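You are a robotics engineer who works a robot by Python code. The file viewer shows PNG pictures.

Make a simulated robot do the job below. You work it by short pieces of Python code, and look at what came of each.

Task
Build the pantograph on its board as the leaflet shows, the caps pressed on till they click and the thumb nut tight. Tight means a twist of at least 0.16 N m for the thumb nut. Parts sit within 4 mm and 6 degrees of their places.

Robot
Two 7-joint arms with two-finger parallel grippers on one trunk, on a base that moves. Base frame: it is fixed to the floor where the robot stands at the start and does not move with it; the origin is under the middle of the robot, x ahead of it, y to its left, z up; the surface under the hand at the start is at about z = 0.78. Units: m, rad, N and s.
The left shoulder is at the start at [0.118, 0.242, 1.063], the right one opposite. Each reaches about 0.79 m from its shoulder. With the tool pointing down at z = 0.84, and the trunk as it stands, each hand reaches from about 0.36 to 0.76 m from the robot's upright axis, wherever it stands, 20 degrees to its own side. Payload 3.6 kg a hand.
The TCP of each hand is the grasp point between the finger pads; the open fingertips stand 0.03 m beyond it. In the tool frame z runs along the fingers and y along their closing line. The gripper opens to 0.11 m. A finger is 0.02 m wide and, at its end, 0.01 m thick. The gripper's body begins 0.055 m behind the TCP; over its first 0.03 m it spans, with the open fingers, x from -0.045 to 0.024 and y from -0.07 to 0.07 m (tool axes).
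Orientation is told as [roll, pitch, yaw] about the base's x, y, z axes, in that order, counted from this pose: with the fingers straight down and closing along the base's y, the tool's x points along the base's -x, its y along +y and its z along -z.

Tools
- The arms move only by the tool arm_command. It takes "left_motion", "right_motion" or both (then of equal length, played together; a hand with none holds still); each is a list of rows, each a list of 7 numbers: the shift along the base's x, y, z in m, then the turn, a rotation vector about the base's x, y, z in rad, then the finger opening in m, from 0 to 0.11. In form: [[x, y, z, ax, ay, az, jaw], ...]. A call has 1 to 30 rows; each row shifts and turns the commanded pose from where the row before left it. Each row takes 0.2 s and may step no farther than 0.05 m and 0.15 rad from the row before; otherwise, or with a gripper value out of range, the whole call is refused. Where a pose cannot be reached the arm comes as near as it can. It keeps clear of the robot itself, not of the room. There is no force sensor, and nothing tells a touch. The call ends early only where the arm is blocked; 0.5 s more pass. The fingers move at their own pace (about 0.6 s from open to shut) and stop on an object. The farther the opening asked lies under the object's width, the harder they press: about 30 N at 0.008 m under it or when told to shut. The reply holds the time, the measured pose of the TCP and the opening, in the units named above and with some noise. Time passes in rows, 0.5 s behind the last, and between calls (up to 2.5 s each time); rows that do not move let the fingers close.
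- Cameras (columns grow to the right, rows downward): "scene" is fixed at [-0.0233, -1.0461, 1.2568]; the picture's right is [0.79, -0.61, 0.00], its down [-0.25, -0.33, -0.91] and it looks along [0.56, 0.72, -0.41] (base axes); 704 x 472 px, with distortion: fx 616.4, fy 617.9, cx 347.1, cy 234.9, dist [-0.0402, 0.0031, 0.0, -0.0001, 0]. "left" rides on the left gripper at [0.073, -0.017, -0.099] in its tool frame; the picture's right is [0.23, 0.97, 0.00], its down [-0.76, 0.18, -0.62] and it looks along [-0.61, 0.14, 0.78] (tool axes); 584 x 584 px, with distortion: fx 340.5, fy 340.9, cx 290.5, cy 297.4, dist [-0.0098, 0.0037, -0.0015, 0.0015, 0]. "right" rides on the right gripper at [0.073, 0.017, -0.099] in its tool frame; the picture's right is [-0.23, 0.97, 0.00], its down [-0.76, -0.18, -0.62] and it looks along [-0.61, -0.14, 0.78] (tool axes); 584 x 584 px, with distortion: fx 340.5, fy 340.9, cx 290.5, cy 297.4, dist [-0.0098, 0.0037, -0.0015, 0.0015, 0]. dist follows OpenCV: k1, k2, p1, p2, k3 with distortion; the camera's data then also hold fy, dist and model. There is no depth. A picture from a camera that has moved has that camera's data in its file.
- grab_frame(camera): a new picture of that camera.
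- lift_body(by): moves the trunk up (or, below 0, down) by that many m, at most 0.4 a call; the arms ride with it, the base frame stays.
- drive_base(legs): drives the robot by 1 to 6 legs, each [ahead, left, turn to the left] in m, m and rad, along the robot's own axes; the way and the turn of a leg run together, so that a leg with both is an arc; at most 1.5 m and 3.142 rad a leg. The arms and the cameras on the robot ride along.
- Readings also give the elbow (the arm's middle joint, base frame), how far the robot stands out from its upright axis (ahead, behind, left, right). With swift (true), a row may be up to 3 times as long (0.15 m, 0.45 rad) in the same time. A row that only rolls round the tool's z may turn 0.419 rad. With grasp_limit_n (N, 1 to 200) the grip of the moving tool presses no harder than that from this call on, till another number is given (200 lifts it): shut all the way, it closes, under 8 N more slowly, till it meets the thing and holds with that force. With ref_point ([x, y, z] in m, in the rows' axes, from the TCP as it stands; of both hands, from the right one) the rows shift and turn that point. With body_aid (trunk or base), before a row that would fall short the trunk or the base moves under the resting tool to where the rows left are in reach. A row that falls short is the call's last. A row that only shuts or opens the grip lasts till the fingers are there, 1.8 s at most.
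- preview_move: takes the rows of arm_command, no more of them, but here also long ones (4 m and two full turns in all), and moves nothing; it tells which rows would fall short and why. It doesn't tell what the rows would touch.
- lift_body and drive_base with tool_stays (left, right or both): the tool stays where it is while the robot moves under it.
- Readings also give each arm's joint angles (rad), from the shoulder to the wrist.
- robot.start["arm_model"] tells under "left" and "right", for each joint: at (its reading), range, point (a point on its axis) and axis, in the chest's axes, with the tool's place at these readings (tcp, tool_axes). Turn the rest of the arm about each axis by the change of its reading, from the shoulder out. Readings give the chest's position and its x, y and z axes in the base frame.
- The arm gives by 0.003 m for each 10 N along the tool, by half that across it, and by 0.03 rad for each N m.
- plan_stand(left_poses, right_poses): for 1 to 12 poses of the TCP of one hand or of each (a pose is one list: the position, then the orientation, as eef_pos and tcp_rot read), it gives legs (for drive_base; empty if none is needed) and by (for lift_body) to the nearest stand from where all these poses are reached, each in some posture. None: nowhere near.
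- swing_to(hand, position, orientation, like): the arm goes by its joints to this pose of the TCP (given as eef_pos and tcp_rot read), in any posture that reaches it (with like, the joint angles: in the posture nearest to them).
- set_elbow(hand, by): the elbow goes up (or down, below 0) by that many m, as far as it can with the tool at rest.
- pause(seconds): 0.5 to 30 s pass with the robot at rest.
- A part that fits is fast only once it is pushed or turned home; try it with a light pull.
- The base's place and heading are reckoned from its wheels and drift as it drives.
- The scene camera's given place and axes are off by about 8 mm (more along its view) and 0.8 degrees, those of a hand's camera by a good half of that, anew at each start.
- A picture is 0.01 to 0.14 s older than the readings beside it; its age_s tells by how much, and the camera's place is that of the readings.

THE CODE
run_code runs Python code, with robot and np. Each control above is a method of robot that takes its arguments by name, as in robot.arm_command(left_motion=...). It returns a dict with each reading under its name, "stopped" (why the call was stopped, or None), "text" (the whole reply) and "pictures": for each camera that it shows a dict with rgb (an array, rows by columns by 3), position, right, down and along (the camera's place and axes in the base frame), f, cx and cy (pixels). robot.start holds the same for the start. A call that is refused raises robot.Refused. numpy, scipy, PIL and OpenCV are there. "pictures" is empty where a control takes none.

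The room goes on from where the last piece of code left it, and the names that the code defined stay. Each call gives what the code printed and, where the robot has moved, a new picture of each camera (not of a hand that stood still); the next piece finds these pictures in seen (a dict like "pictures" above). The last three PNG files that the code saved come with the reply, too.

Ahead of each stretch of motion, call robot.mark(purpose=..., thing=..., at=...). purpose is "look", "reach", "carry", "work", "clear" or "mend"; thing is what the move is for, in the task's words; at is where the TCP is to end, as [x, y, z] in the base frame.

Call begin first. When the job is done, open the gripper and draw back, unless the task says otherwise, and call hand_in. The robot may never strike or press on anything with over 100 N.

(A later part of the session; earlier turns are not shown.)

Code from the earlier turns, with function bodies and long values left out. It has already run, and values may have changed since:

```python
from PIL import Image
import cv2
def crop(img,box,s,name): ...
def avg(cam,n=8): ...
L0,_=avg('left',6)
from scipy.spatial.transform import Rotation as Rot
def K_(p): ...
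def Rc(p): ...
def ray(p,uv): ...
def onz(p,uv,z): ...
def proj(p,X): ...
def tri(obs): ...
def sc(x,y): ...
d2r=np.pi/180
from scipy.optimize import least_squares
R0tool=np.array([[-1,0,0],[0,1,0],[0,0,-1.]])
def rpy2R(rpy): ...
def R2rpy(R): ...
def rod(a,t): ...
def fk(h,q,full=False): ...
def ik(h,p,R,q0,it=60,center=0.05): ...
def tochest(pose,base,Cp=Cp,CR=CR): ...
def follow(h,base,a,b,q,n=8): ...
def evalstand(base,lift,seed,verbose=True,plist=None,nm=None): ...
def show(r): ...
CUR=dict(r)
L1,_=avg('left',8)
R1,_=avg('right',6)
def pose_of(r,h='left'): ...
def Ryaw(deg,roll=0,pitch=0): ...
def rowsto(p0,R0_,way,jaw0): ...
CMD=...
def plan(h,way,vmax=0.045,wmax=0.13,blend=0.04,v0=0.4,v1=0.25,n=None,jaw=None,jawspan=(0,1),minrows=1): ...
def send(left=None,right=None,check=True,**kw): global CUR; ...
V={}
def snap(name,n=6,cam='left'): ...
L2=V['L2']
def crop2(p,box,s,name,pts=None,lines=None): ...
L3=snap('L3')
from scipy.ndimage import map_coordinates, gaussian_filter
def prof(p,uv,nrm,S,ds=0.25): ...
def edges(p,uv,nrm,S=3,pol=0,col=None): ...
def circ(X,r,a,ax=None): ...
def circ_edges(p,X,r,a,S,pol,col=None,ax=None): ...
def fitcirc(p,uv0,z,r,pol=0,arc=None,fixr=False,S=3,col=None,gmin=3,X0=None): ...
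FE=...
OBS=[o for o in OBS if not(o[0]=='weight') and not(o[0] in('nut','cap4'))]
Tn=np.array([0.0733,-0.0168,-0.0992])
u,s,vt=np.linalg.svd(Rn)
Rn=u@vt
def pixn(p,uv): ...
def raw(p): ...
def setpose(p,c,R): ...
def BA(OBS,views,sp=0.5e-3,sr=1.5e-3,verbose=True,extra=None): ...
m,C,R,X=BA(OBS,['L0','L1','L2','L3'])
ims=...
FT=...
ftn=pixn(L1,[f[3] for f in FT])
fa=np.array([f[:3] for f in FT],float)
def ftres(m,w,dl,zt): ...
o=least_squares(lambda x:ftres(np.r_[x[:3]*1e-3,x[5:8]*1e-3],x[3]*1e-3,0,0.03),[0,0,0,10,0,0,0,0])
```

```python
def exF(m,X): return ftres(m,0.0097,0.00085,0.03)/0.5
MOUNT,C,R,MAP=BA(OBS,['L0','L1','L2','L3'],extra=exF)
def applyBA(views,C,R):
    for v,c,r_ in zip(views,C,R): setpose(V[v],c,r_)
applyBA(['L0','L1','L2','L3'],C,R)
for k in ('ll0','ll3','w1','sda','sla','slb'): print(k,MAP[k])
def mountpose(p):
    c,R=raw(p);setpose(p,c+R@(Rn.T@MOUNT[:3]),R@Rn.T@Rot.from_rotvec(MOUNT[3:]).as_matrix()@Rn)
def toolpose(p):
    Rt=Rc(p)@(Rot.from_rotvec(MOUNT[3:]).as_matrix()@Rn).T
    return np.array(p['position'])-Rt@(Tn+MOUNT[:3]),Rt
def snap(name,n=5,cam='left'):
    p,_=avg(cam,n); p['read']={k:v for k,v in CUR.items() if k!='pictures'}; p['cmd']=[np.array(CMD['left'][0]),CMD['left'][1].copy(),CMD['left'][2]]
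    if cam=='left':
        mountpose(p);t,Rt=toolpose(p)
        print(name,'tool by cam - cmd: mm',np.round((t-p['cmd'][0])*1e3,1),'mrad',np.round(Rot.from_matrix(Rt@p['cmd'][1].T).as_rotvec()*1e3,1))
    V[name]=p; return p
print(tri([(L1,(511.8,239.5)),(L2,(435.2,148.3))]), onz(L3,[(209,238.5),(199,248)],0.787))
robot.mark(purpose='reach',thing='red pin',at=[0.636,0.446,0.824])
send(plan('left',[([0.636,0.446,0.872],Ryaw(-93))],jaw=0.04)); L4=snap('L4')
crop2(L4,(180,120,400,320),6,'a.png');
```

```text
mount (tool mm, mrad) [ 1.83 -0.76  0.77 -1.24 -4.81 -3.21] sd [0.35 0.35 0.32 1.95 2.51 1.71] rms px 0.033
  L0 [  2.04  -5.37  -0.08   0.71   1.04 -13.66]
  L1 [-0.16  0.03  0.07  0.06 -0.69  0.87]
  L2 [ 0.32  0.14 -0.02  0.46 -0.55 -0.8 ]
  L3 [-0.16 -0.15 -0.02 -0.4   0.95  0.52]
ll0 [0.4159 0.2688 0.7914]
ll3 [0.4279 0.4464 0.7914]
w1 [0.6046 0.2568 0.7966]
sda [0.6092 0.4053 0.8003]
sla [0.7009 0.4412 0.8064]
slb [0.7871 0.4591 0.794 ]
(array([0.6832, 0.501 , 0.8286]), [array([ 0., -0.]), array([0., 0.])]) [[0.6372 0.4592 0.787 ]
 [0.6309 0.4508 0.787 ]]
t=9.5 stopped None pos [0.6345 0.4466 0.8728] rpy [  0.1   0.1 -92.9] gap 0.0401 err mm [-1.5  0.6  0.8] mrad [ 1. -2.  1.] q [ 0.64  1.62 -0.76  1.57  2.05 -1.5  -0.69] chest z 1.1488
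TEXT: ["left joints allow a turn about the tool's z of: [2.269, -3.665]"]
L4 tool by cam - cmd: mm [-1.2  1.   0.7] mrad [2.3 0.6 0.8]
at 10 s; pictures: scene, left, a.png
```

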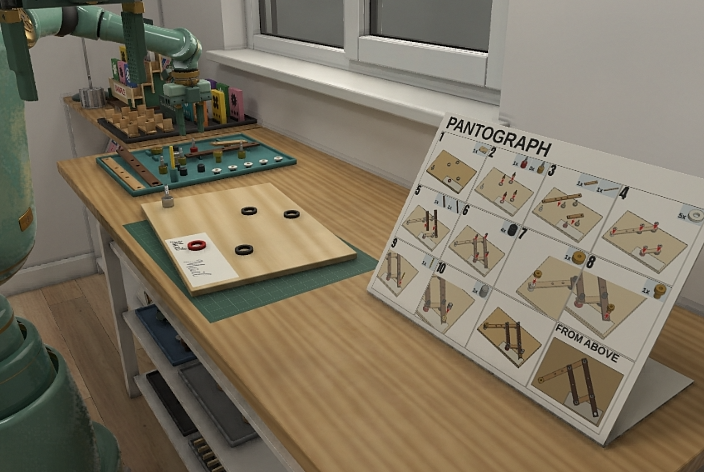

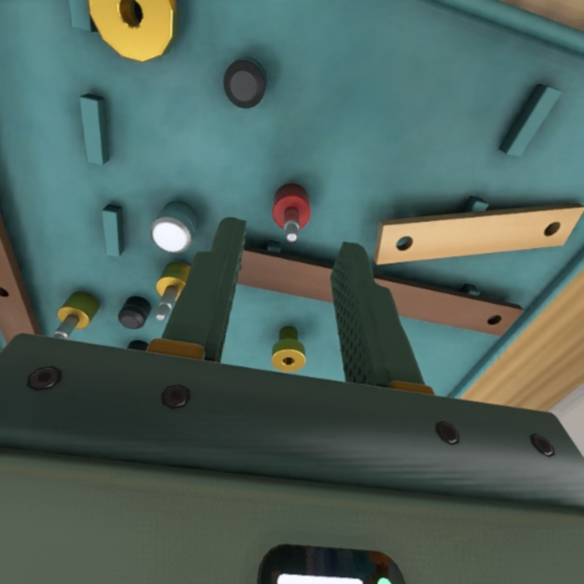

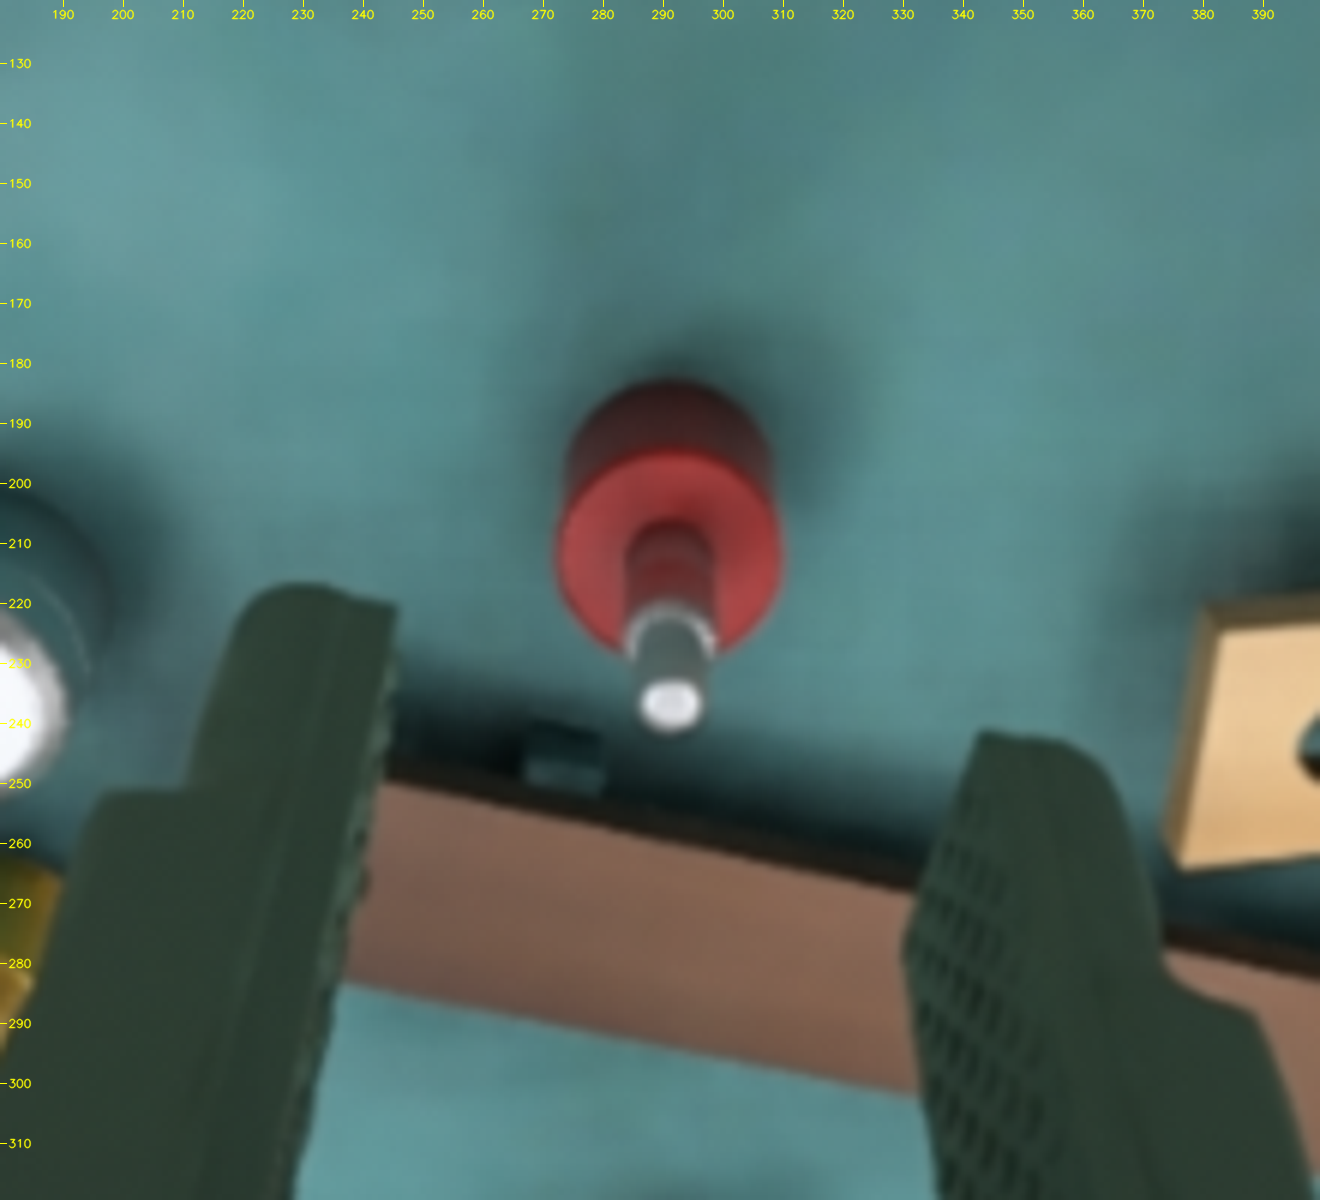

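```python
FR={k:[v[1],v[2]] for k,v in FE.items()}
for k in FR:
    if k[0]=='w' and k!='weight':FR[k][0]=.0112
    if k[:2] in('ll','ld','sl','sd') and k not in('ld0','sleeve'):FR[k][0]=.0044
FR['ld0'][0]=.0079;FR['sleeve'][0]=.0118
GONE=set()
def hidden(p,X,r=0.0):
    """is the point hidden by the hand (rough mask)"""
    t,Rt=toolpose(p);c=Tn+MOUNT[:3];q=Rt.T@(np.array(X)-t);g=p['read']['left_finger_gap']/2 if 'read' in p else .055
    uv=proj(p,X)
    if not(4<uv[0]<580 and 4<uv[1]<335+uv[0]*0.14-5): return True
    for z in np.linspace(-0.055,0.031,30):
        if q[2]<=z: break
        s=(z-c[2])/(q[2]-c[2]);P_=c+(q-c)*s;m_=r*s
        if abs(P_[0])<0.0105+m_ and g-m_<abs(P_[1])<g+(0.012 if z>0.012 else 0.019)+m_: return True
    return False
def observe(v,keys=None,tol=2.5,verbose=False):
    p=V[v];got=[]
    for k in (keys or MAP):
        if k in GONE or k not in FR or hidden(p,MAP[k],FR[k][0]*0.9): continue
        if any(o[0]==k and o[1]==v for o in OBS): continue
        uv=proj(p,MAP[k]);o=fitcirc(p,uv,MAP[k][2],FR[k][0],FR[k][1],S=tol)
        if o is None: continue
        good=o['rms']<0.3 and abs(o['r']-FR[k][0])<0.0007 and np.abs(o['uv']-uv).max()<tol and o['n']>36
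        if verbose: print(k,np.round(o['uv']-uv,2),'r %.2f rms %.2f'%(o['r']*1e3,o['rms']),good)
        if good: OBS.append((k,v,o['uv'],0.15+o['rms']*0.5));got.append(k)
    return got
def arcs(p,X,arc):
    d=np.array(p['position'])-X;a0=np.arctan2(d[1],d[0])
    return a0+(np.linspace(0,2*np.pi,60,endpoint=False) if arc is None else np.concatenate([np.arange(lo,hi+.1,4.)*d2r for lo,hi in (arc if np.ndim(arc)==2 else [arc])]))
def fitN(ps,X,r,pol=0,arc=None,S=2.5,fix='',col=None,gmin=3):
    X=np.array(X,float)
    for it,s in enumerate([S,min(2,S),1.25]):
        E=[]
        for p in ps:
            e,g,ok,n=circ_edges(p,X,r,arcs(p,X,arc),s,pol,col);ok&=g>gmin
            if ok.sum(): E.append((p,e[ok],ray(p,e[ok])))
        x0=np.r_[X,r]*1e3;free=[i for i,c in enumerate('xyzr') if c not in fix]
        def f(y):
            x=x0.copy();x[free]=y;x=x*1e-3;out=[]
            for p,e,d in E:
                o=p['position'];P_=o+d*((x[2]-o[2])/d[:,2])[:,None]
                out.append((np.linalg.norm(P_[:,:2]-x[:2],axis=1)-x[3])*340/np.linalg.norm(o-x[:3]))
            return np.concatenate(out)
        o=least_squares(f,x0[free],loss='cauchy',f_scale=0.3 if it else 0.7);x=x0.copy();x[free]=o.x;X=x[:3]*1e-3;r=x[3]*1e-3
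    return dict(X=X,r=r,rms=float(np.median(np.abs(o.fun))*1.48),E=E,n=len(o.fun))
def pf(n,o): print(n,np.round(o['X']*1e3,2),'r %.2f rms %.2f'%(o['r']*1e3,o['rms']),o['n'])
print(observe('L4',verbose=True))
views=['L0','L1','L2','L3','L4']
MOUNT,C,R,MAP=BA(OBS,views,extra=exF);applyBA(views,C,R)
tip=tri([(L1,(511.8,239.5)),(L2,(435.2,148.3))])[0];print(tip)
pf('red top old',fitN([L1,L2],[tip[0],tip[1],0.802],.0105,0,(-100,100)))
pf('red tip old',fitN([L1,L2],tip,.0025,-1))
for n,a,b,c in [('b1',(374.3,139.2),(131.3,165.5),(60,336)),('b2',(413.3,187.3),(228.5,179.5),(161,318.5)),('b3',(389,289.6),(325.3,302),None)]:
    t,e=tri([(L1,a),(L2,b)]);print(n,t,e)
    pf(n+' top',fitN([L1,L2]+([L4] if n=='b1' else []),[t[0],t[1],0.802],.009,-1,(-110,110)))
    pf(n+' bot',fitN([L1,L2]+([L4] if n=='b1' else []),[t[0],t[1],0.786],.009,0,(-70,70),fix='xy'))
```

```text
sla [-2.3  -0.93] r 4.39 rms 0.40 False
slb [-2.21 -1.07] r 4.04 rms 0.49 False
sleeve [-2.76  0.92] r 12.78 rms 0.50 False
[]
mount (tool mm, mrad) [ 1.83 -0.76  0.77 -1.24 -4.81 -3.21] sd [0.35 0.35 0.32 1.95 2.51 1.71] rms px 0.033
  L0 [  2.04  -5.37  -0.08   0.71   1.04 -13.66]
  L1 [-0.16  0.03  0.07  0.06 -0.69  0.87]
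  L2 [ 0.32  0.14 -0.02  0.46 -0.55 -0.8 ]
  L3 [-0.16 -0.15 -0.02 -0.4   0.95  0.52]
  L4 [ 0.  0. -0.  0.  0.  0.]
[0.6832 0.501  0.8286]
red top old [683.03 500.71 803.49] r 9.66 rms 0.13 101
red tip old [683.04 500.85 829.28] r 1.97 rms 0.15 120
b1 [0.5075 0.3465 0.8283] [array([-0.1,  0.2]), array([-0.1, -0.2])]
b1 top [507.09 346.38 803.28] r 9.77 rms 0.22 132
b1 bot [507.51 346.53 787.02] r 10.10 rms 0.27 86
b2 [0.5739 0.3834 0.8275] [array([ 0.2, -0.6]), array([0.3, 0.8])]
b2 top [573.45 382.93 803.32] r 9.94 rms 0.14 112
b2 bot [573.93 383.43 785.53] r 9.89 rms 0.16 67
b3 [0.7195 0.3372 0.828 ] [array([ 0. , -0.1]), array([0.1, 0.2])]
b3 top [719.2  337.32 802.56] r 9.68 rms 0.10 112
b3 bot [719.48 337.25 785.2 ] r 9.56 rms 0.14 72
at 10 s; pictures: none, as the robot has not moved
```

```python
FR['sleeve'][0]=.0118
def observe(v,keys=None,tol=4,verbose=False):
    p=V[v];got=[]
    for k in (keys or MAP):
        if k in GONE or k not in FR or hidden(p,MAP[k],FR[k][0]*0.9): continue
        if any(o[0]==k and o[1]==v for o in OBS): continue
        uv=proj(p,MAP[k]);best=None
        rpx=FR[k][0]*340/np.linalg.norm(MAP[k]-p['position'])
        o=fitcirc(p,uv,MAP[k][2],FR[k][0],FR[k][1],S=min(tol,max(2.5,rpx*0.7)),fixr=True)
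        if o is None: continue
        o=fitcirc(p,o['uv'],MAP[k][2],FR[k][0],FR[k][1],S=2)
        if o is None: continue
        good=o['rms']<0.5 and abs(o['r']-FR[k][0])<0.0007 and np.abs(o['uv']-uv).max()<tol+1 and o['n']>36
        if verbose: print(k,np.round(o['uv']-uv,2),'r %.2f rms %.2f'%(o['r']*1e3,o['rms']),good)
        if good: OBS.append((k,v,o['uv'],0.12+o['rms']*0.6));got.append(k)
    return got
def addobs(k,v,uv,z,r,pol,arc=None,sg=None):
    o=fitcirc(V[v],uv,z,r,pol,arc);o=fitcirc(V[v],o['uv'],z,o['r'],pol,arc,S=2)
    print(k,v,np.round(o['uv']-uv,2),'r %.2f rms %.2f'%(o['r']*1e3,o['rms']))
    OBS[:]=[x for x in OBS if not(x[0]==k and x[1]==v)]
    OBS.append((k,v,o['uv'],sg or 0.12+o['rms']*0.6));FR.setdefault(k,[r,pol]);return o
print(observe('L4',verbose=True))
addobs('sleeve','L4',(288,360),.812,.0118,-1)
for v,uv in(('L2',(356.3,72.3)),('L3',(148,180)),('L4',(245.5,86))): addobs('cap4',v,uv,.801,.0057,-1)
for v in('L0','L1','L2','L4'): addobs('b1top',v,proj(V[v],[.5071,.3464,.8033]),.8033,.0098,-1,(-110,110),0.3)
for v in('L0','L1','L2','L3'): addobs('b2top',v,proj(V[v],[.5735,.383,.8033]),.8033,.0098,-1,(-110,110),0.3)
MOUNT,C,R,MAP=BA(OBS,views,sp=0.8e-3,extra=exF);applyBA(views,C,R)
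for v in views[1:]:
    p=V[v];t,Rt=toolpose(p);print(v,'true-cmd',np.round((t-p['cmd'][0])*1e3,1),np.round(Rot.from_matrix(Rt@p['cmd'][1].T).as_rotvec()*1e3,1),'true-read',np.round((t-p['read']['left_eef_pos'])*1e3,1))
for k in MAP: print(k,MAP[k],end=';')
```

```text
sla [-2.31 -0.93] r 4.39 rms 0.40 True
slb [-2.22 -1.07] r 4.04 rms 0.49 True
sleeve [-2.35  0.21] r 12.23 rms 0.18 False
['sla', 'slb']
sleeve L4 [-0.21  1.3 ] r 12.82 rms 0.48
cap4 L2 [-0.02  0.02] r 5.78 rms 0.11
cap4 L3 [ 0.02 -0.02] r 5.57 rms 0.10
cap4 L4 [-2.34 -0.04] r 5.68 rms 0.14
b1top L0 [ 0.15 -0.12] r 9.51 rms 0.08
b1top L1 [-0.21 -0.2 ] r 9.61 rms 0.09
b1top L2 [ 0.27 -0.2 ] r 9.64 rms 0.17
b1top L4 [-2.3  -1.32] r 9.42 rms 0.41
b2top L0 [ 0.11 -0.17] r 9.70 rms 0.17
b2top L1 [-0.14 -0.09] r 9.77 rms 0.12
b2top L2 [-0.13  0.08] r 10.00 rms 0.09
b2top L3 [ 0.28 -0.71] r 9.65 rms 0.33
mount (tool mm, mrad) [ 1.79 -0.66  0.71 -0.57 -4.36 -3.04] sd [0.31 0.37 0.31 2.07 2.21 1.8 ] rms px 0.082
  L0 [  1.82  -5.02   0.01   1.07   1.01 -13.89]
  L1 [-0.37  0.3   0.17  0.32 -0.68  0.95]
  L2 [ 0.07  0.33 -0.03  0.15 -0.32 -1.07]
  L3 [-0.61 -0.28 -0.03 -0.42  1.59  0.78]
  L4 [ 0.99 -0.32 -0.11  0.19 -0.51  0.09]
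  big ('sleeve', 'L4') [ 0.16 -0.57]
L1 true-cmd [ 0.6 -0.3 -0.5] [-0.5  0.8  0.9] true-read [ 0.8 -0.3 -0.3]
L2 true-cmd [-0.4  1.2  0.7] [-2.7  1.6 -0.8] true-read [ 0.2  1.1 -1.5]
L3 true-cmd [-0.7  0.9  0.9] [-2.5  1.7  0.8] true-read [1.5 0.6 0.5]
L4 true-cmd [-0.1  0.7  0.6] [2.5 0.1 0.9] true-read [ 1.4  0.1 -0.2]
b1top [0.5066 0.3467 0.8028];b2top [0.573  0.3831 0.803 ];cap4 [0.6062 0.499  0.804 ];ld0 [0.4544 0.2684 0.793 ];ld1 [0.4613 0.3569 0.7982];ld2 [0.4648 0.4012 0.8005];ld3 [0.4685 0.4456 0.8025];ll0 [0.4154 0.2691 0.7918];ll1 [0.4215 0.3578 0.7918];ll2 [0.4245 0.4022 0.7918];ll3 [0.4275 0.4466 0.7918];sda [0.6087 0.4054 0.8006];sdb [0.6974 0.3994 0.8006];sla [0.7003 0.4413 0.8067];slb [0.7863 0.4592 0.7942];sleeve [0.6533 0.3422 0.8135];w1 [0.604  0.257  0.7968];w2 [0.6462 0.2541 0.7967];w3 [0.6882 0.2512 0.7964];w4 [0.7301 0.2483 0.7965];w5 [0.7721 0.2455 0.7965];
at 10 s; pictures: none, as the robot has not moved
```

```python
o=fitN([L4],onz(L4,[(291,212)],0.803),.0097,0,(-130,130),fix='z');pf('red top',o);red=o['X']
pf('red bot',fitN([L4],[red[0],red[1],.786],.0097,0,(-80,80),fix='xy'))
pf('red tip',fitN([L4],[red[0],red[1],.829],.002,-1,fix='xy'))
pf('red tip free',fitN([L4],[red[0],red[1],.829],.002,-1,fix='z'))
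pf('red shaft base',fitN([L4],[red[0],red[1],.803],.0038,0,(-70,70),fix='xyz'))
for z in (.819,.820,.821): print(z,proj(L4,[[red[0],red[1],z]]))
o=fitN([L4],[red[0],red[1],.82],.0036,1,(-70,70),fix='xy');pf('step',o)
a=np.linspace(0,2*np.pi,80)
crop2(L4,(255,170,330,250),14,'a.png',lines=[proj(L4,circ([red[0],red[1],z],r_,a)) for z,r_ in((.803,.0097),(.786,.0097),(.829,.0025),(.803,.0038),(o['X'][2],o['r']))]);
```

```text
red top [636.61 445.68 803.  ] r 9.86 rms 0.20 63
red bot [636.61 445.68 785.51] r 10.03 rms 0.09 41
red tip [636.61 445.68 828.46] r 2.12 rms 0.22 60
red tip free [636.64 445.99 829.  ] r 2.12 rms 0.19 60
red shaft base [636.61 445.68 803.  ] r 4.18 rms 0.31 36
0.819 [291.1677 227.608 ]
0.82 [291.1699 228.5591]
0.821 [291.1721 229.5191]
step [636.61 445.68 819.25] r 2.66 rms 0.14 36
at 10 s; pictures: a.png
```

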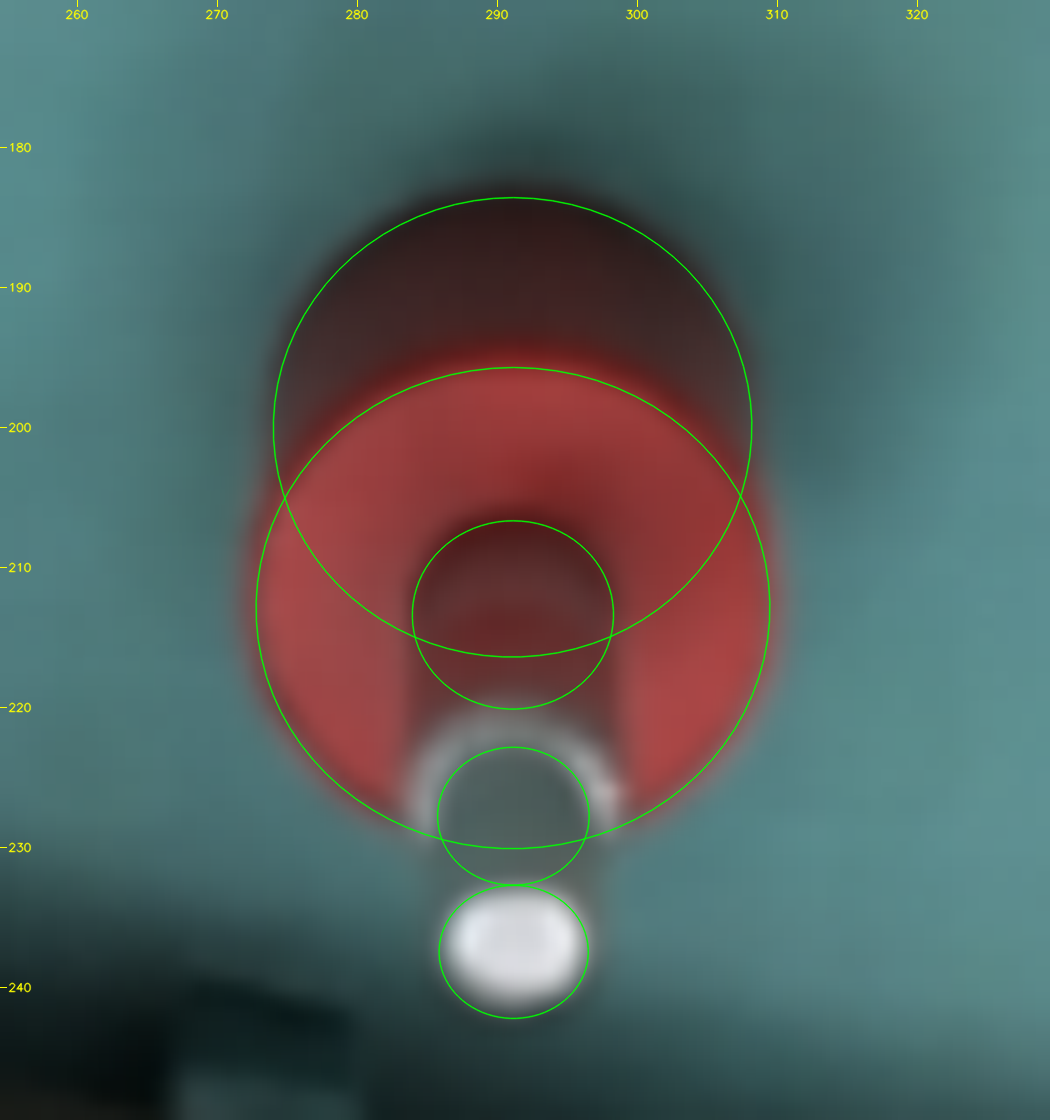

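```python
for n,uv in [('T',(255.5,112.5)),('C',(251,190)),('A',(398.3,163.5)),('B',(377.3,229.5))]:
    print(n,onz(R1,[uv],0.80))
print('pivot tip',tri([(L1,(142.3,125.5)),(L0,(31,188))]))
OFF=np.array([-0.2,0.7,0.6])*1e-3
def hold(n=1,jaw=None):
    return [(CMD['left'][0].copy(),CMD['left'][1],CMD['left'][2] if jaw is None else jaw) for i in range(n)]
g=np.r_[red[:2],0.8245]-OFF
w=plan('left',[(g,Ryaw(-93))],vmax=0.02,jaw=0.034)
w+=[(g,Ryaw(-93),0.014)]
send(w); L5=snap('L5')
crop2(L5,(200,170,380,320),7,'a.png');
```

```text
T [ 0.3761 -0.1104  0.8   ]
C [ 0.4315 -0.1786  0.8   ]
A [ 0.5317 -0.0265  0.8   ]
B [ 0.5867 -0.0949  0.8   ]
pivot tip (array([0.4202, 0.1155, 0.8331]), [array([0.2, 0. ]), array([-0.3, -0.1])])
t=11.3 stopped None pos [0.637  0.4447 0.8253] rpy [ -0.1   0.3 -93. ] gap 0.0189 err mm [ 0.2 -0.3  1.4] mrad [ 5.  2. -1.] q [ 0.6   1.53 -0.79  1.5   1.96 -1.42 -0.73] chest z 1.1488
TEXT: ["left joints allow a turn about the tool's z of: [2.269, -3.665]"]
L5 tool by cam - cmd: mm [0.1 1.  0.9] mrad [6.5 2.1 0.4]
at 11 s; pictures: scene, left, a.png
```

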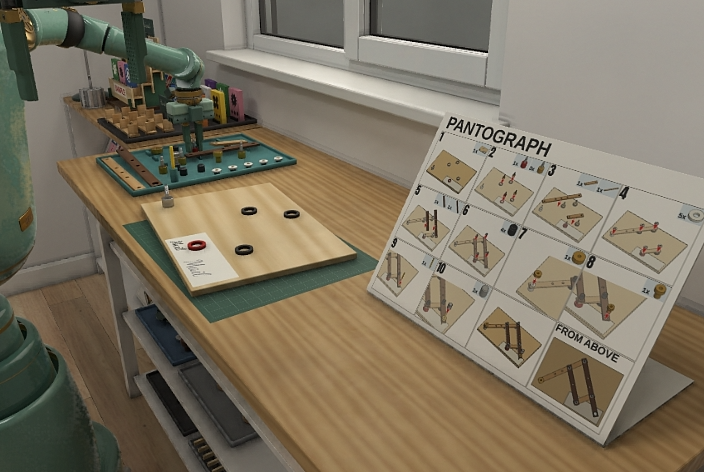

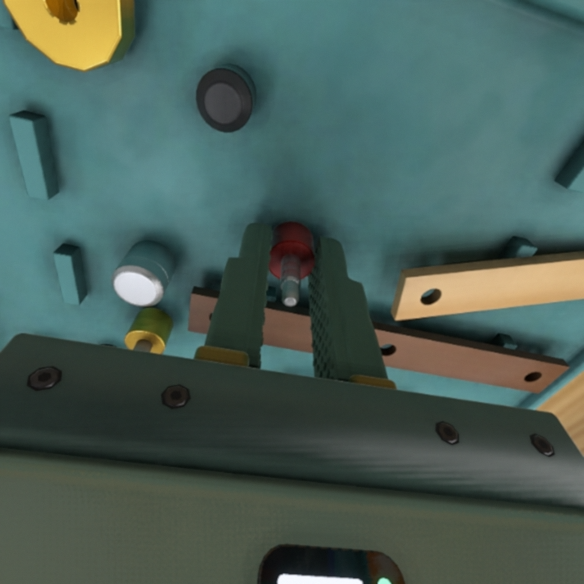

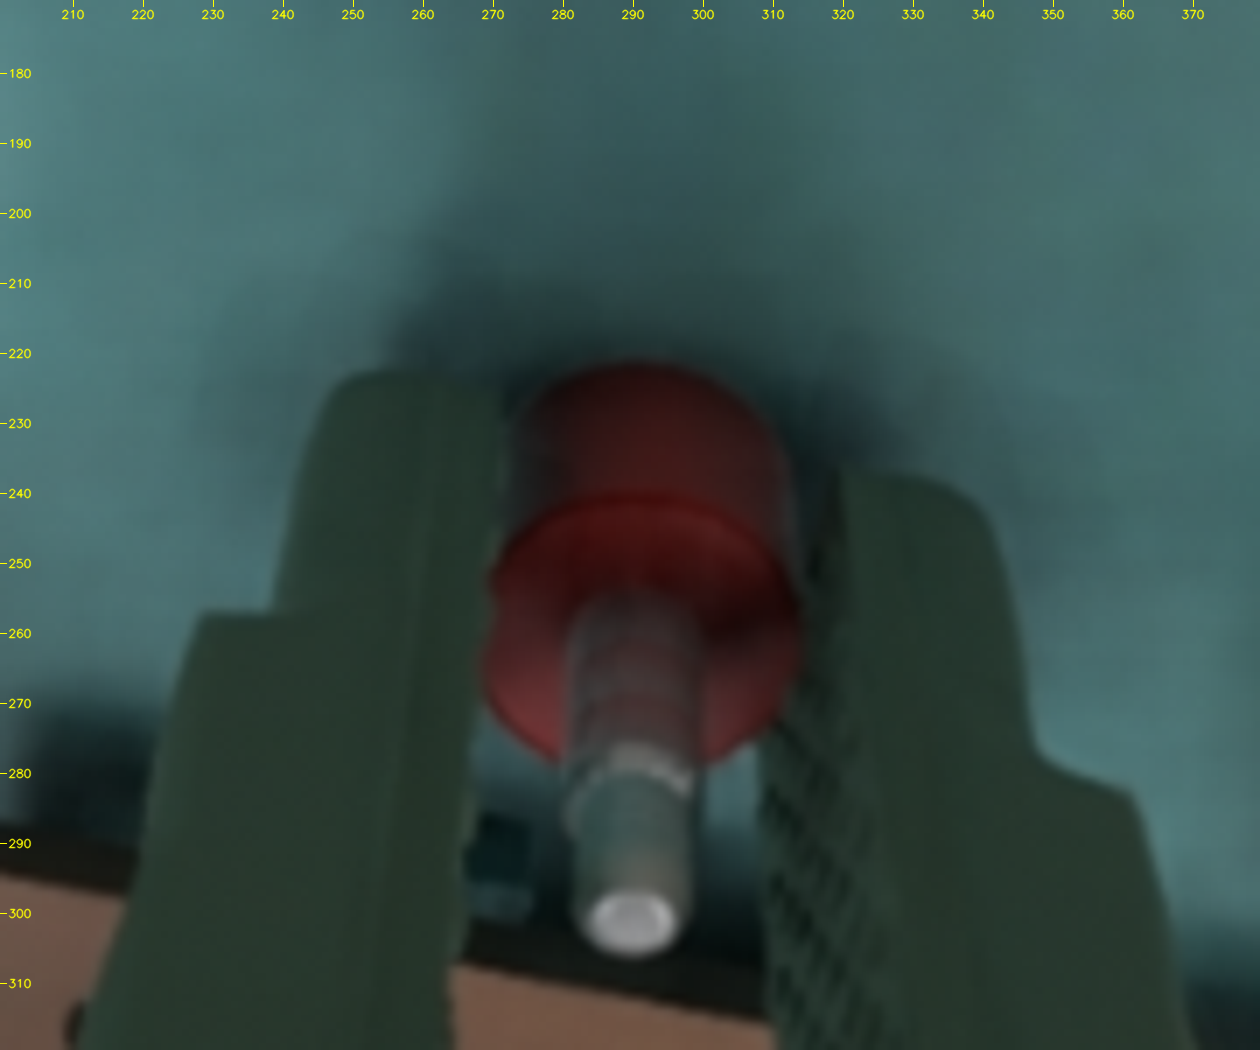

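```python
def inhand(p):
    q={k:v for k,v in p.items() if k not in('raw',)}
    Rm=R0tool@Rot.from_rotvec(MOUNT[3:]).as_matrix()@Rn
    q['position']=R0tool@(Tn+MOUNT[:3]);q['right'],q['down'],q['along']=Rm.T
    return q
print(observe('L5',verbose=True))
views.append('L5')
MOUNT,C,R,MAP=BA(OBS,views,sp=0.8e-3,extra=exF);applyBA(views,C,R)
t,Rt=toolpose(L5);print('tool',t,t-CMD['left'][0])
h=inhand(L5);zf=0.7855-t[2]
pf('bot',fitN([h],[0,0,zf],.01,0,(-60,60),fix='zr'))
pf('top',fitN([h],[0,0,zf+.0175],.0098,0,[(-60,60),(115,135),(-135,-115)],fix='zr'))
pf('tip',fitN([h],[0,0,zf+.043],.0022,-1,fix='z'))
robot.mark(purpose='carry',thing='red pin',at=[0.376,-0.110,0.836])
c=CMD['left'][0]
w=plan('left',[(c+[0,0,0.05],Ryaw(-93)),([0.61,0.36,0.935],Ryaw(-86)),([0.50,0.05,0.93],Ryaw(-62)),([0.376,-0.110,0.885],Ryaw(-45))],blend=0.08)
print(len(w)); send(w); L6=snap('L6')
```

```text
b2top [-0.61 -0.8 ] r 9.97 rms 0.24 False
cap4 [-1.21 -0.94] r 5.53 rms 0.18 True
sla [-0.26 -0.2 ] r 4.26 rms 0.65 False
['cap4']
mount (tool mm, mrad) [ 1.77 -0.64  0.69 -0.48 -4.16 -3.03] sd [0.31 0.37 0.31 2.04 2.14 1.8 ] rms px 0.082
  L0 [  1.78  -4.95   0.04   1.17   1.01 -13.91]
  L1 [-0.39  0.33  0.17  0.4  -0.68  0.96]
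  L2 [ 0.    0.36 -0.03  0.16 -0.28 -1.07]
  L3 [-0.71 -0.25 -0.02 -0.4   1.69  0.78]
  L4 [ 0.88 -0.27 -0.11  0.19 -0.43  0.1 ]
  L5 [ 0.25 -0.13 -0.01 -0.06 -0.1   0.03]
  big ('sleeve', 'L4') [ 0.17 -0.57]
tool [0.6371 0.4458 0.8248] [0.0003 0.0009 0.0009]
bot [  0.72   0.36 -39.29] r 10.00 rms 0.16 31
top [  0.74   0.26 -21.79] r 9.80 rms 0.20 35
tip [1.   0.24 3.71] r 2.12 rms 0.22 58
17
t=15.6 stopped None pos [ 0.3764 -0.1096  0.8865] rpy [ -0.2   0.2 -45.2] gap 0.0188 err mm [0.4 0.4 1.5] mrad [-1.  5. -4.] q [ 1.37  0.16 -1.35  1.68  1.98 -2.19  1.96] chest z 1.1486
TEXT: ["left joints allow a turn about the tool's z of: [5.236, -1.222]"]
L6 tool by cam - cmd: mm [0.1 0.3 0.6] mrad [-1.7  2.7 -1.8]
at 16 s; pictures: scene, left
```

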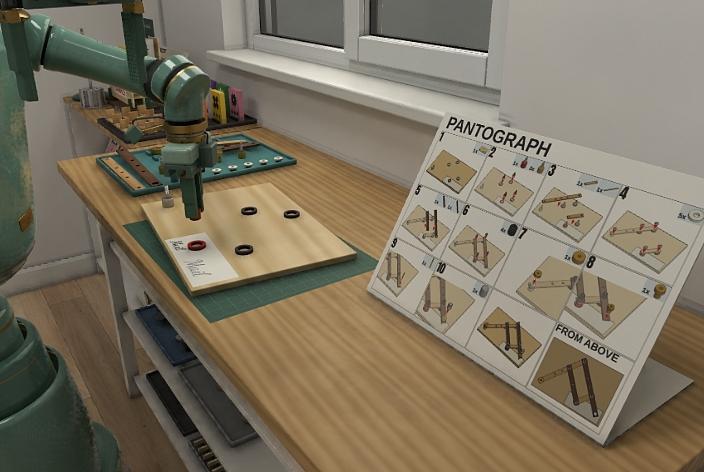

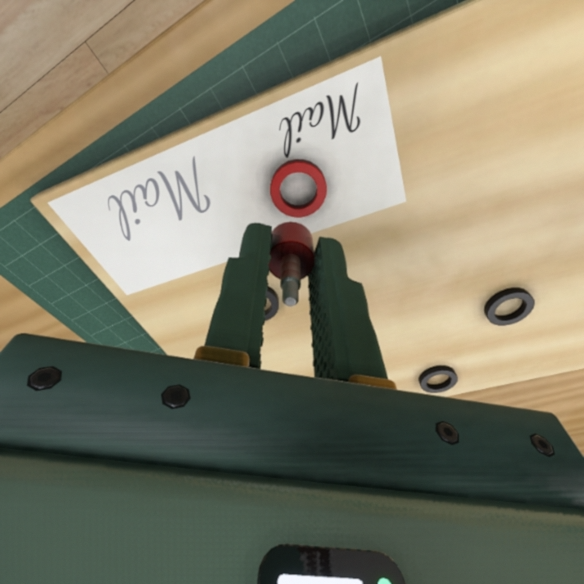

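```python
crop2(L6,(255,145,345,320),8,'a.png');crop2(L6,(405,275,550,405),9,'b.png')
for z in (0.798,0.802):
    Z={}
    for k,uv in(('T',(298.5,189)),('A',(509.5,307)),('B',(438,379.5))):
        X0=onz(L6,[uv],z)
        o=fitN([L6],X0,.016,0,(75,285),fix='z');pf(k+' outer far',o);Z[k]=o['X']
        o2=fitN([L6],o['X'],.0108,0,(-75,75),fix='xyz');pf(k+' inner near',o2)
    print(z,np.linalg.norm(Z['T']-Z['A']),np.linalg.norm(Z['B']-Z['A']))
print(np.linalg.norm(MAP['ll0']-MAP['ll3']),np.linalg.norm(MAP['ll0']-MAP['ll1']),np.linalg.norm(MAP['sda']-MAP['sdb']),np.linalg.norm(MAP['sla']-MAP['slb']))
```

```text
T outer far [ 374.6  -104.05  798.  ] r 15.89 rms 0.08 53
T inner near [ 374.6  -104.05  798.  ] r 10.40 rms 0.11 38
A outer far [529.75 -19.29 798.  ] r 15.88 rms 0.14 53
A inner near [529.75 -19.29 798.  ] r 10.35 rms 0.13 36
B outer far [585.3  -87.67 798.  ] r 15.89 rms 0.09 53
B inner near [585.3  -87.67 798.  ] r 10.27 rms 0.18 35
0.798 0.1767926213143995 0.08809976099577281
T outer far [ 373.24 -103.29  802.  ] r 15.55 rms 0.08 53
T inner near [ 373.24 -103.29  802.  ] r 10.18 rms 0.11 38
A outer far [525.05 -20.35 802.  ] r 15.54 rms 0.14 53
A inner near [525.05 -20.35 802.  ] r 10.12 rms 0.13 36
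B outer far [579.4  -87.27 802.  ] r 15.55 rms 0.09 53
B inner near [579.4  -87.27 802.  ] r 10.05 rms 0.18 35
0.802 0.17299497132590458 0.08620730468897952
0.17785756133191186 0.0888619618089798 0.08885805471880605 0.08869829770228886
at 16 s; pictures: a.png, b.png
```

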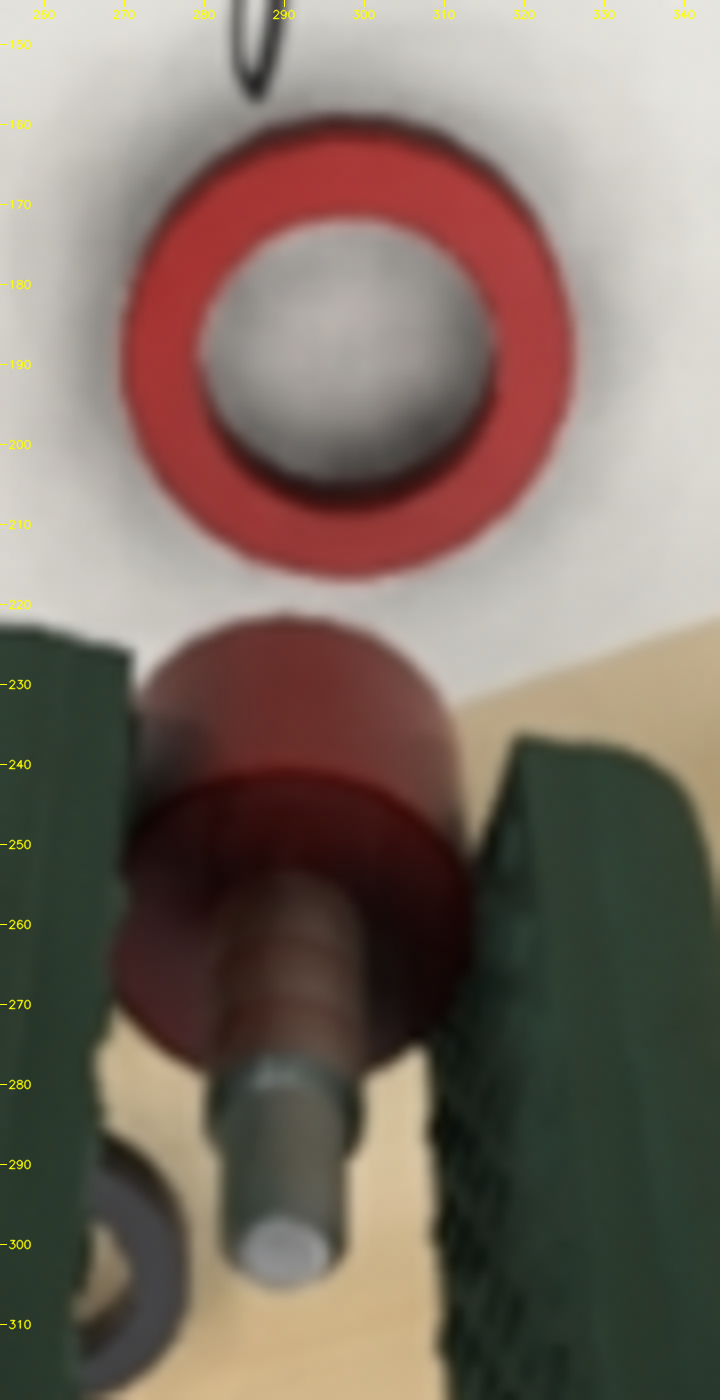

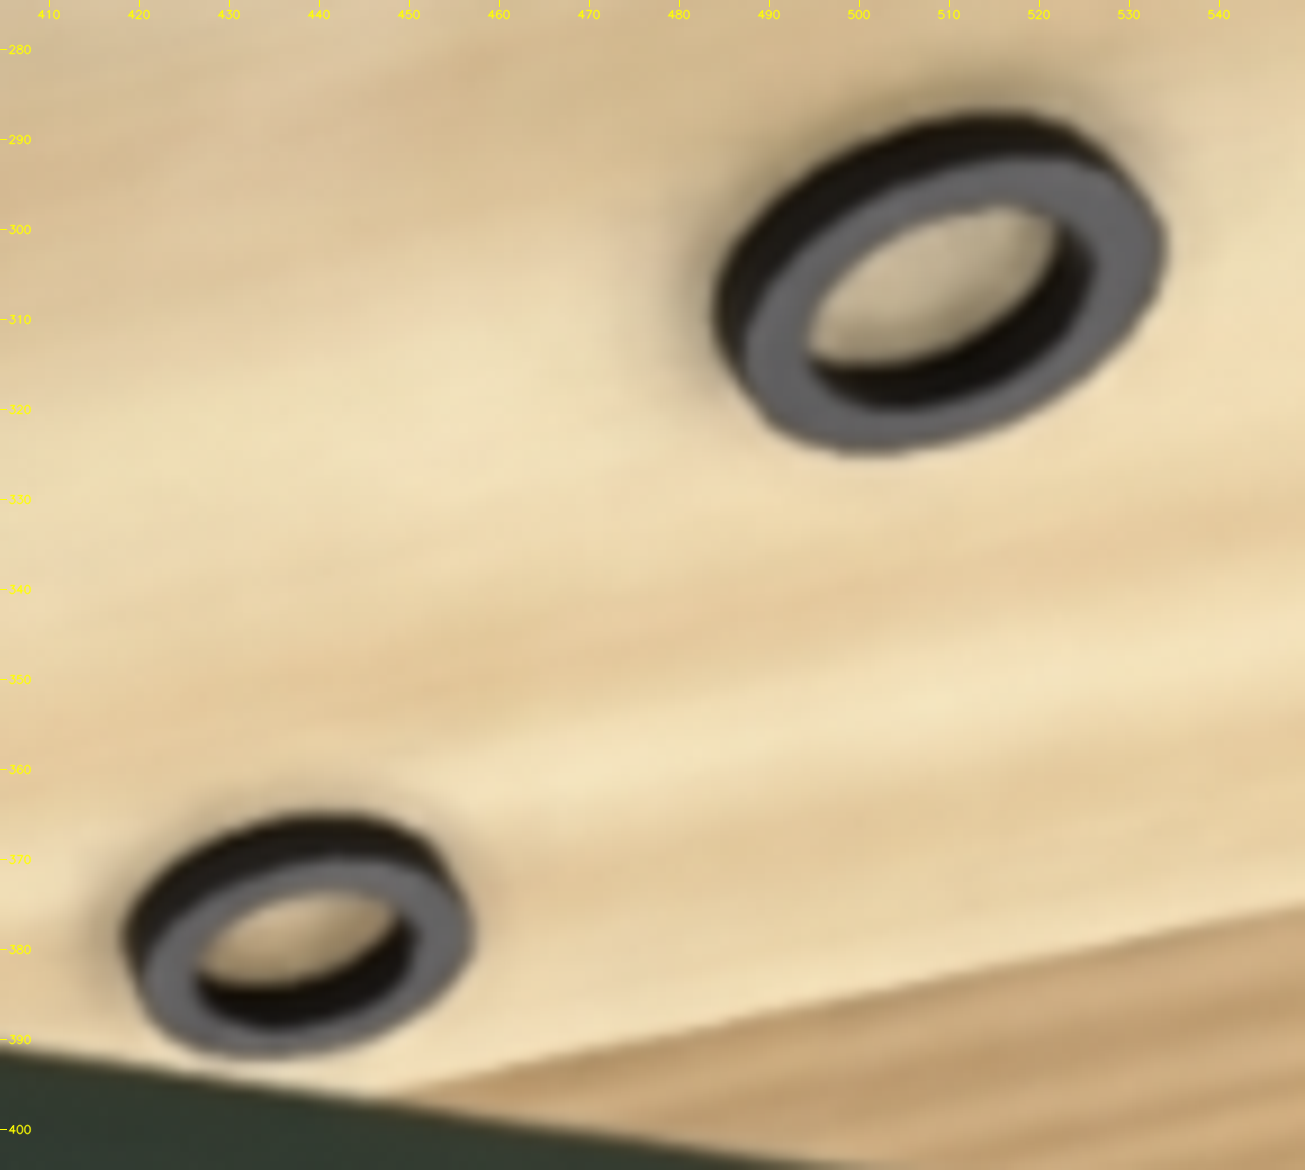

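```python
def fitmodel(ps,X,parts,S=2.5,fix='',bias=True,gmin=3,mask=None):
    """coaxial horizontal circles. parts: (dz,r,arc,pol,sgn) ; sgn: sign of a common radial edge bias (px)"""
    X=np.array(X,float);b=0.
    for it,s in enumerate([S,min(2,S),1.25]):
        E=[]
        for p in ps:
            for dz,r,arc,pol,sgn in parts:
                Xc=X+[0,0,dz];a=arcs(p,Xc,arc);e,g,ok,n=circ_edges(p,Xc,r,a,s,pol);ok&=g>gmin
                if mask is not None: ok&=~mask(p,e)
                if ok.sum(): E.append((p,e[ok],ray(p,e[ok]),dz,r,sgn))
        x0=np.r_[X*1e3,b];free=[i for i,c in enumerate('xyz') if c not in fix]+([3] if bias else [])
        def f(y):
            x=x0.copy();x[free]=y;bb=x[3];x=x[:3]*1e-3;out=[]
            for p,e,d,dz,r,sgn in E:
                o=p['position'];P_=o+d*((x[2]+dz-o[2])/d[:,2])[:,None]
                out.append((np.linalg.norm(P_[:,:2]-x[:2],axis=1)-r)*340/np.linalg.norm(o-x)-sgn*bb)
            return np.concatenate(out+[[bb*0.5]])
        o=least_squares(f,x0[free],loss='cauchy',f_scale=0.3 if it else 0.7);x=x0.copy();x[free]=o.x;X=x[:3]*1e-3;b=x[3]
    return dict(X=X,r=b*1e-3,rms=float(np.median(np.abs(o.fun))*1.48),E=E,n=len(o.fun))
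RING=[(0,.016,(80,280),0,1),(0,.0105,(-70,70),0,-1)]
Z={}
for k,uv in(('T',(298.5,189)),('A',(509.5,307)),('B',(438,379.5))):
    o=fitmodel([L6],onz(L6,[uv],0.797),RING,fix='z');pf(k,o);Z[k]=o['X']
    pf('  free z',fitmodel([L6],o['X'],RING))
    pf('  bottom',fitN([L6],o['X']-[0,0,.005],.016,0,(-60,60),fix='xyr'))
print(np.linalg.norm(Z['T']-Z['A']),np.linalg.norm(Z['B']-Z['A']))
def heldw(p,H):
    t,Rt=toolpose(p);return t+Rt@R0tool.T@np.array(H)
h=inhand(L6)
o=fitN([h],[0,0,zf],.01,0,(-60,60),fix='zr');pf('bot',o);HB=o['X']
pf('bot z free',fitN([h],[0,0,zf],.01,0,(-75,75),fix='r'))
d=Z['T']+[0,0,0.003]-heldw(L6,HB);print(d)
send(plan('left',[(CMD['left'][0]+d,CMD['left'][1])],vmax=0.02)); L7=snap('L7')
crop2(L7,(240,190,345,320),10,'a.png');
```

```text
T [ 375.   -104.28  797.  ] r -0.07 rms 0.13 88
  free z [ 375.13 -104.35  796.57] r -0.02 rms 0.09 88
  bottom [ 375.   -104.28  792.31] r 16.00 rms 0.13 31
A [531.02 -19.02 797.  ] r -0.05 rms 0.13 87
  free z [532.16 -18.77 795.96] r 0.05 rms 0.10 87
  bottom [531.02 -19.02 791.65] r 16.00 rms 0.06 31
B [586.9  -87.76 797.  ] r -0.06 rms 0.14 87
  free z [588.92 -87.9  795.55] r 0.09 rms 0.10 86
  bottom [586.9  -87.76 791.75] r 16.00 rms 0.10 31
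0.17780001097837383 0.08859127197182749
bot [  0.85   0.32 -39.29] r 10.00 rms 0.09 30
bot z free [  2.19   0.69 -42.16] r 10.00 rms 0.09 37
[-0.0018  0.0059 -0.0463]
t=16.8 stopped None pos [ 0.3738 -0.1029  0.8403] rpy [ -0.2   0.2 -45.2] gap 0.0188 err mm [-0.4  1.2  1.6] mrad [-1.  5. -4.] q [ 1.26  0.17 -1.37  1.67  1.83 -2.12  1.88] chest z 1.1486
TEXT: ["left joints allow a turn about the tool's z of: [5.061, -1.222]"]
L7 tool by cam - cmd: mm [-1.1  1.6  1.7] mrad [-0.3  1.9 -3.7]
at 17 s; pictures: scene, left, a.png
```

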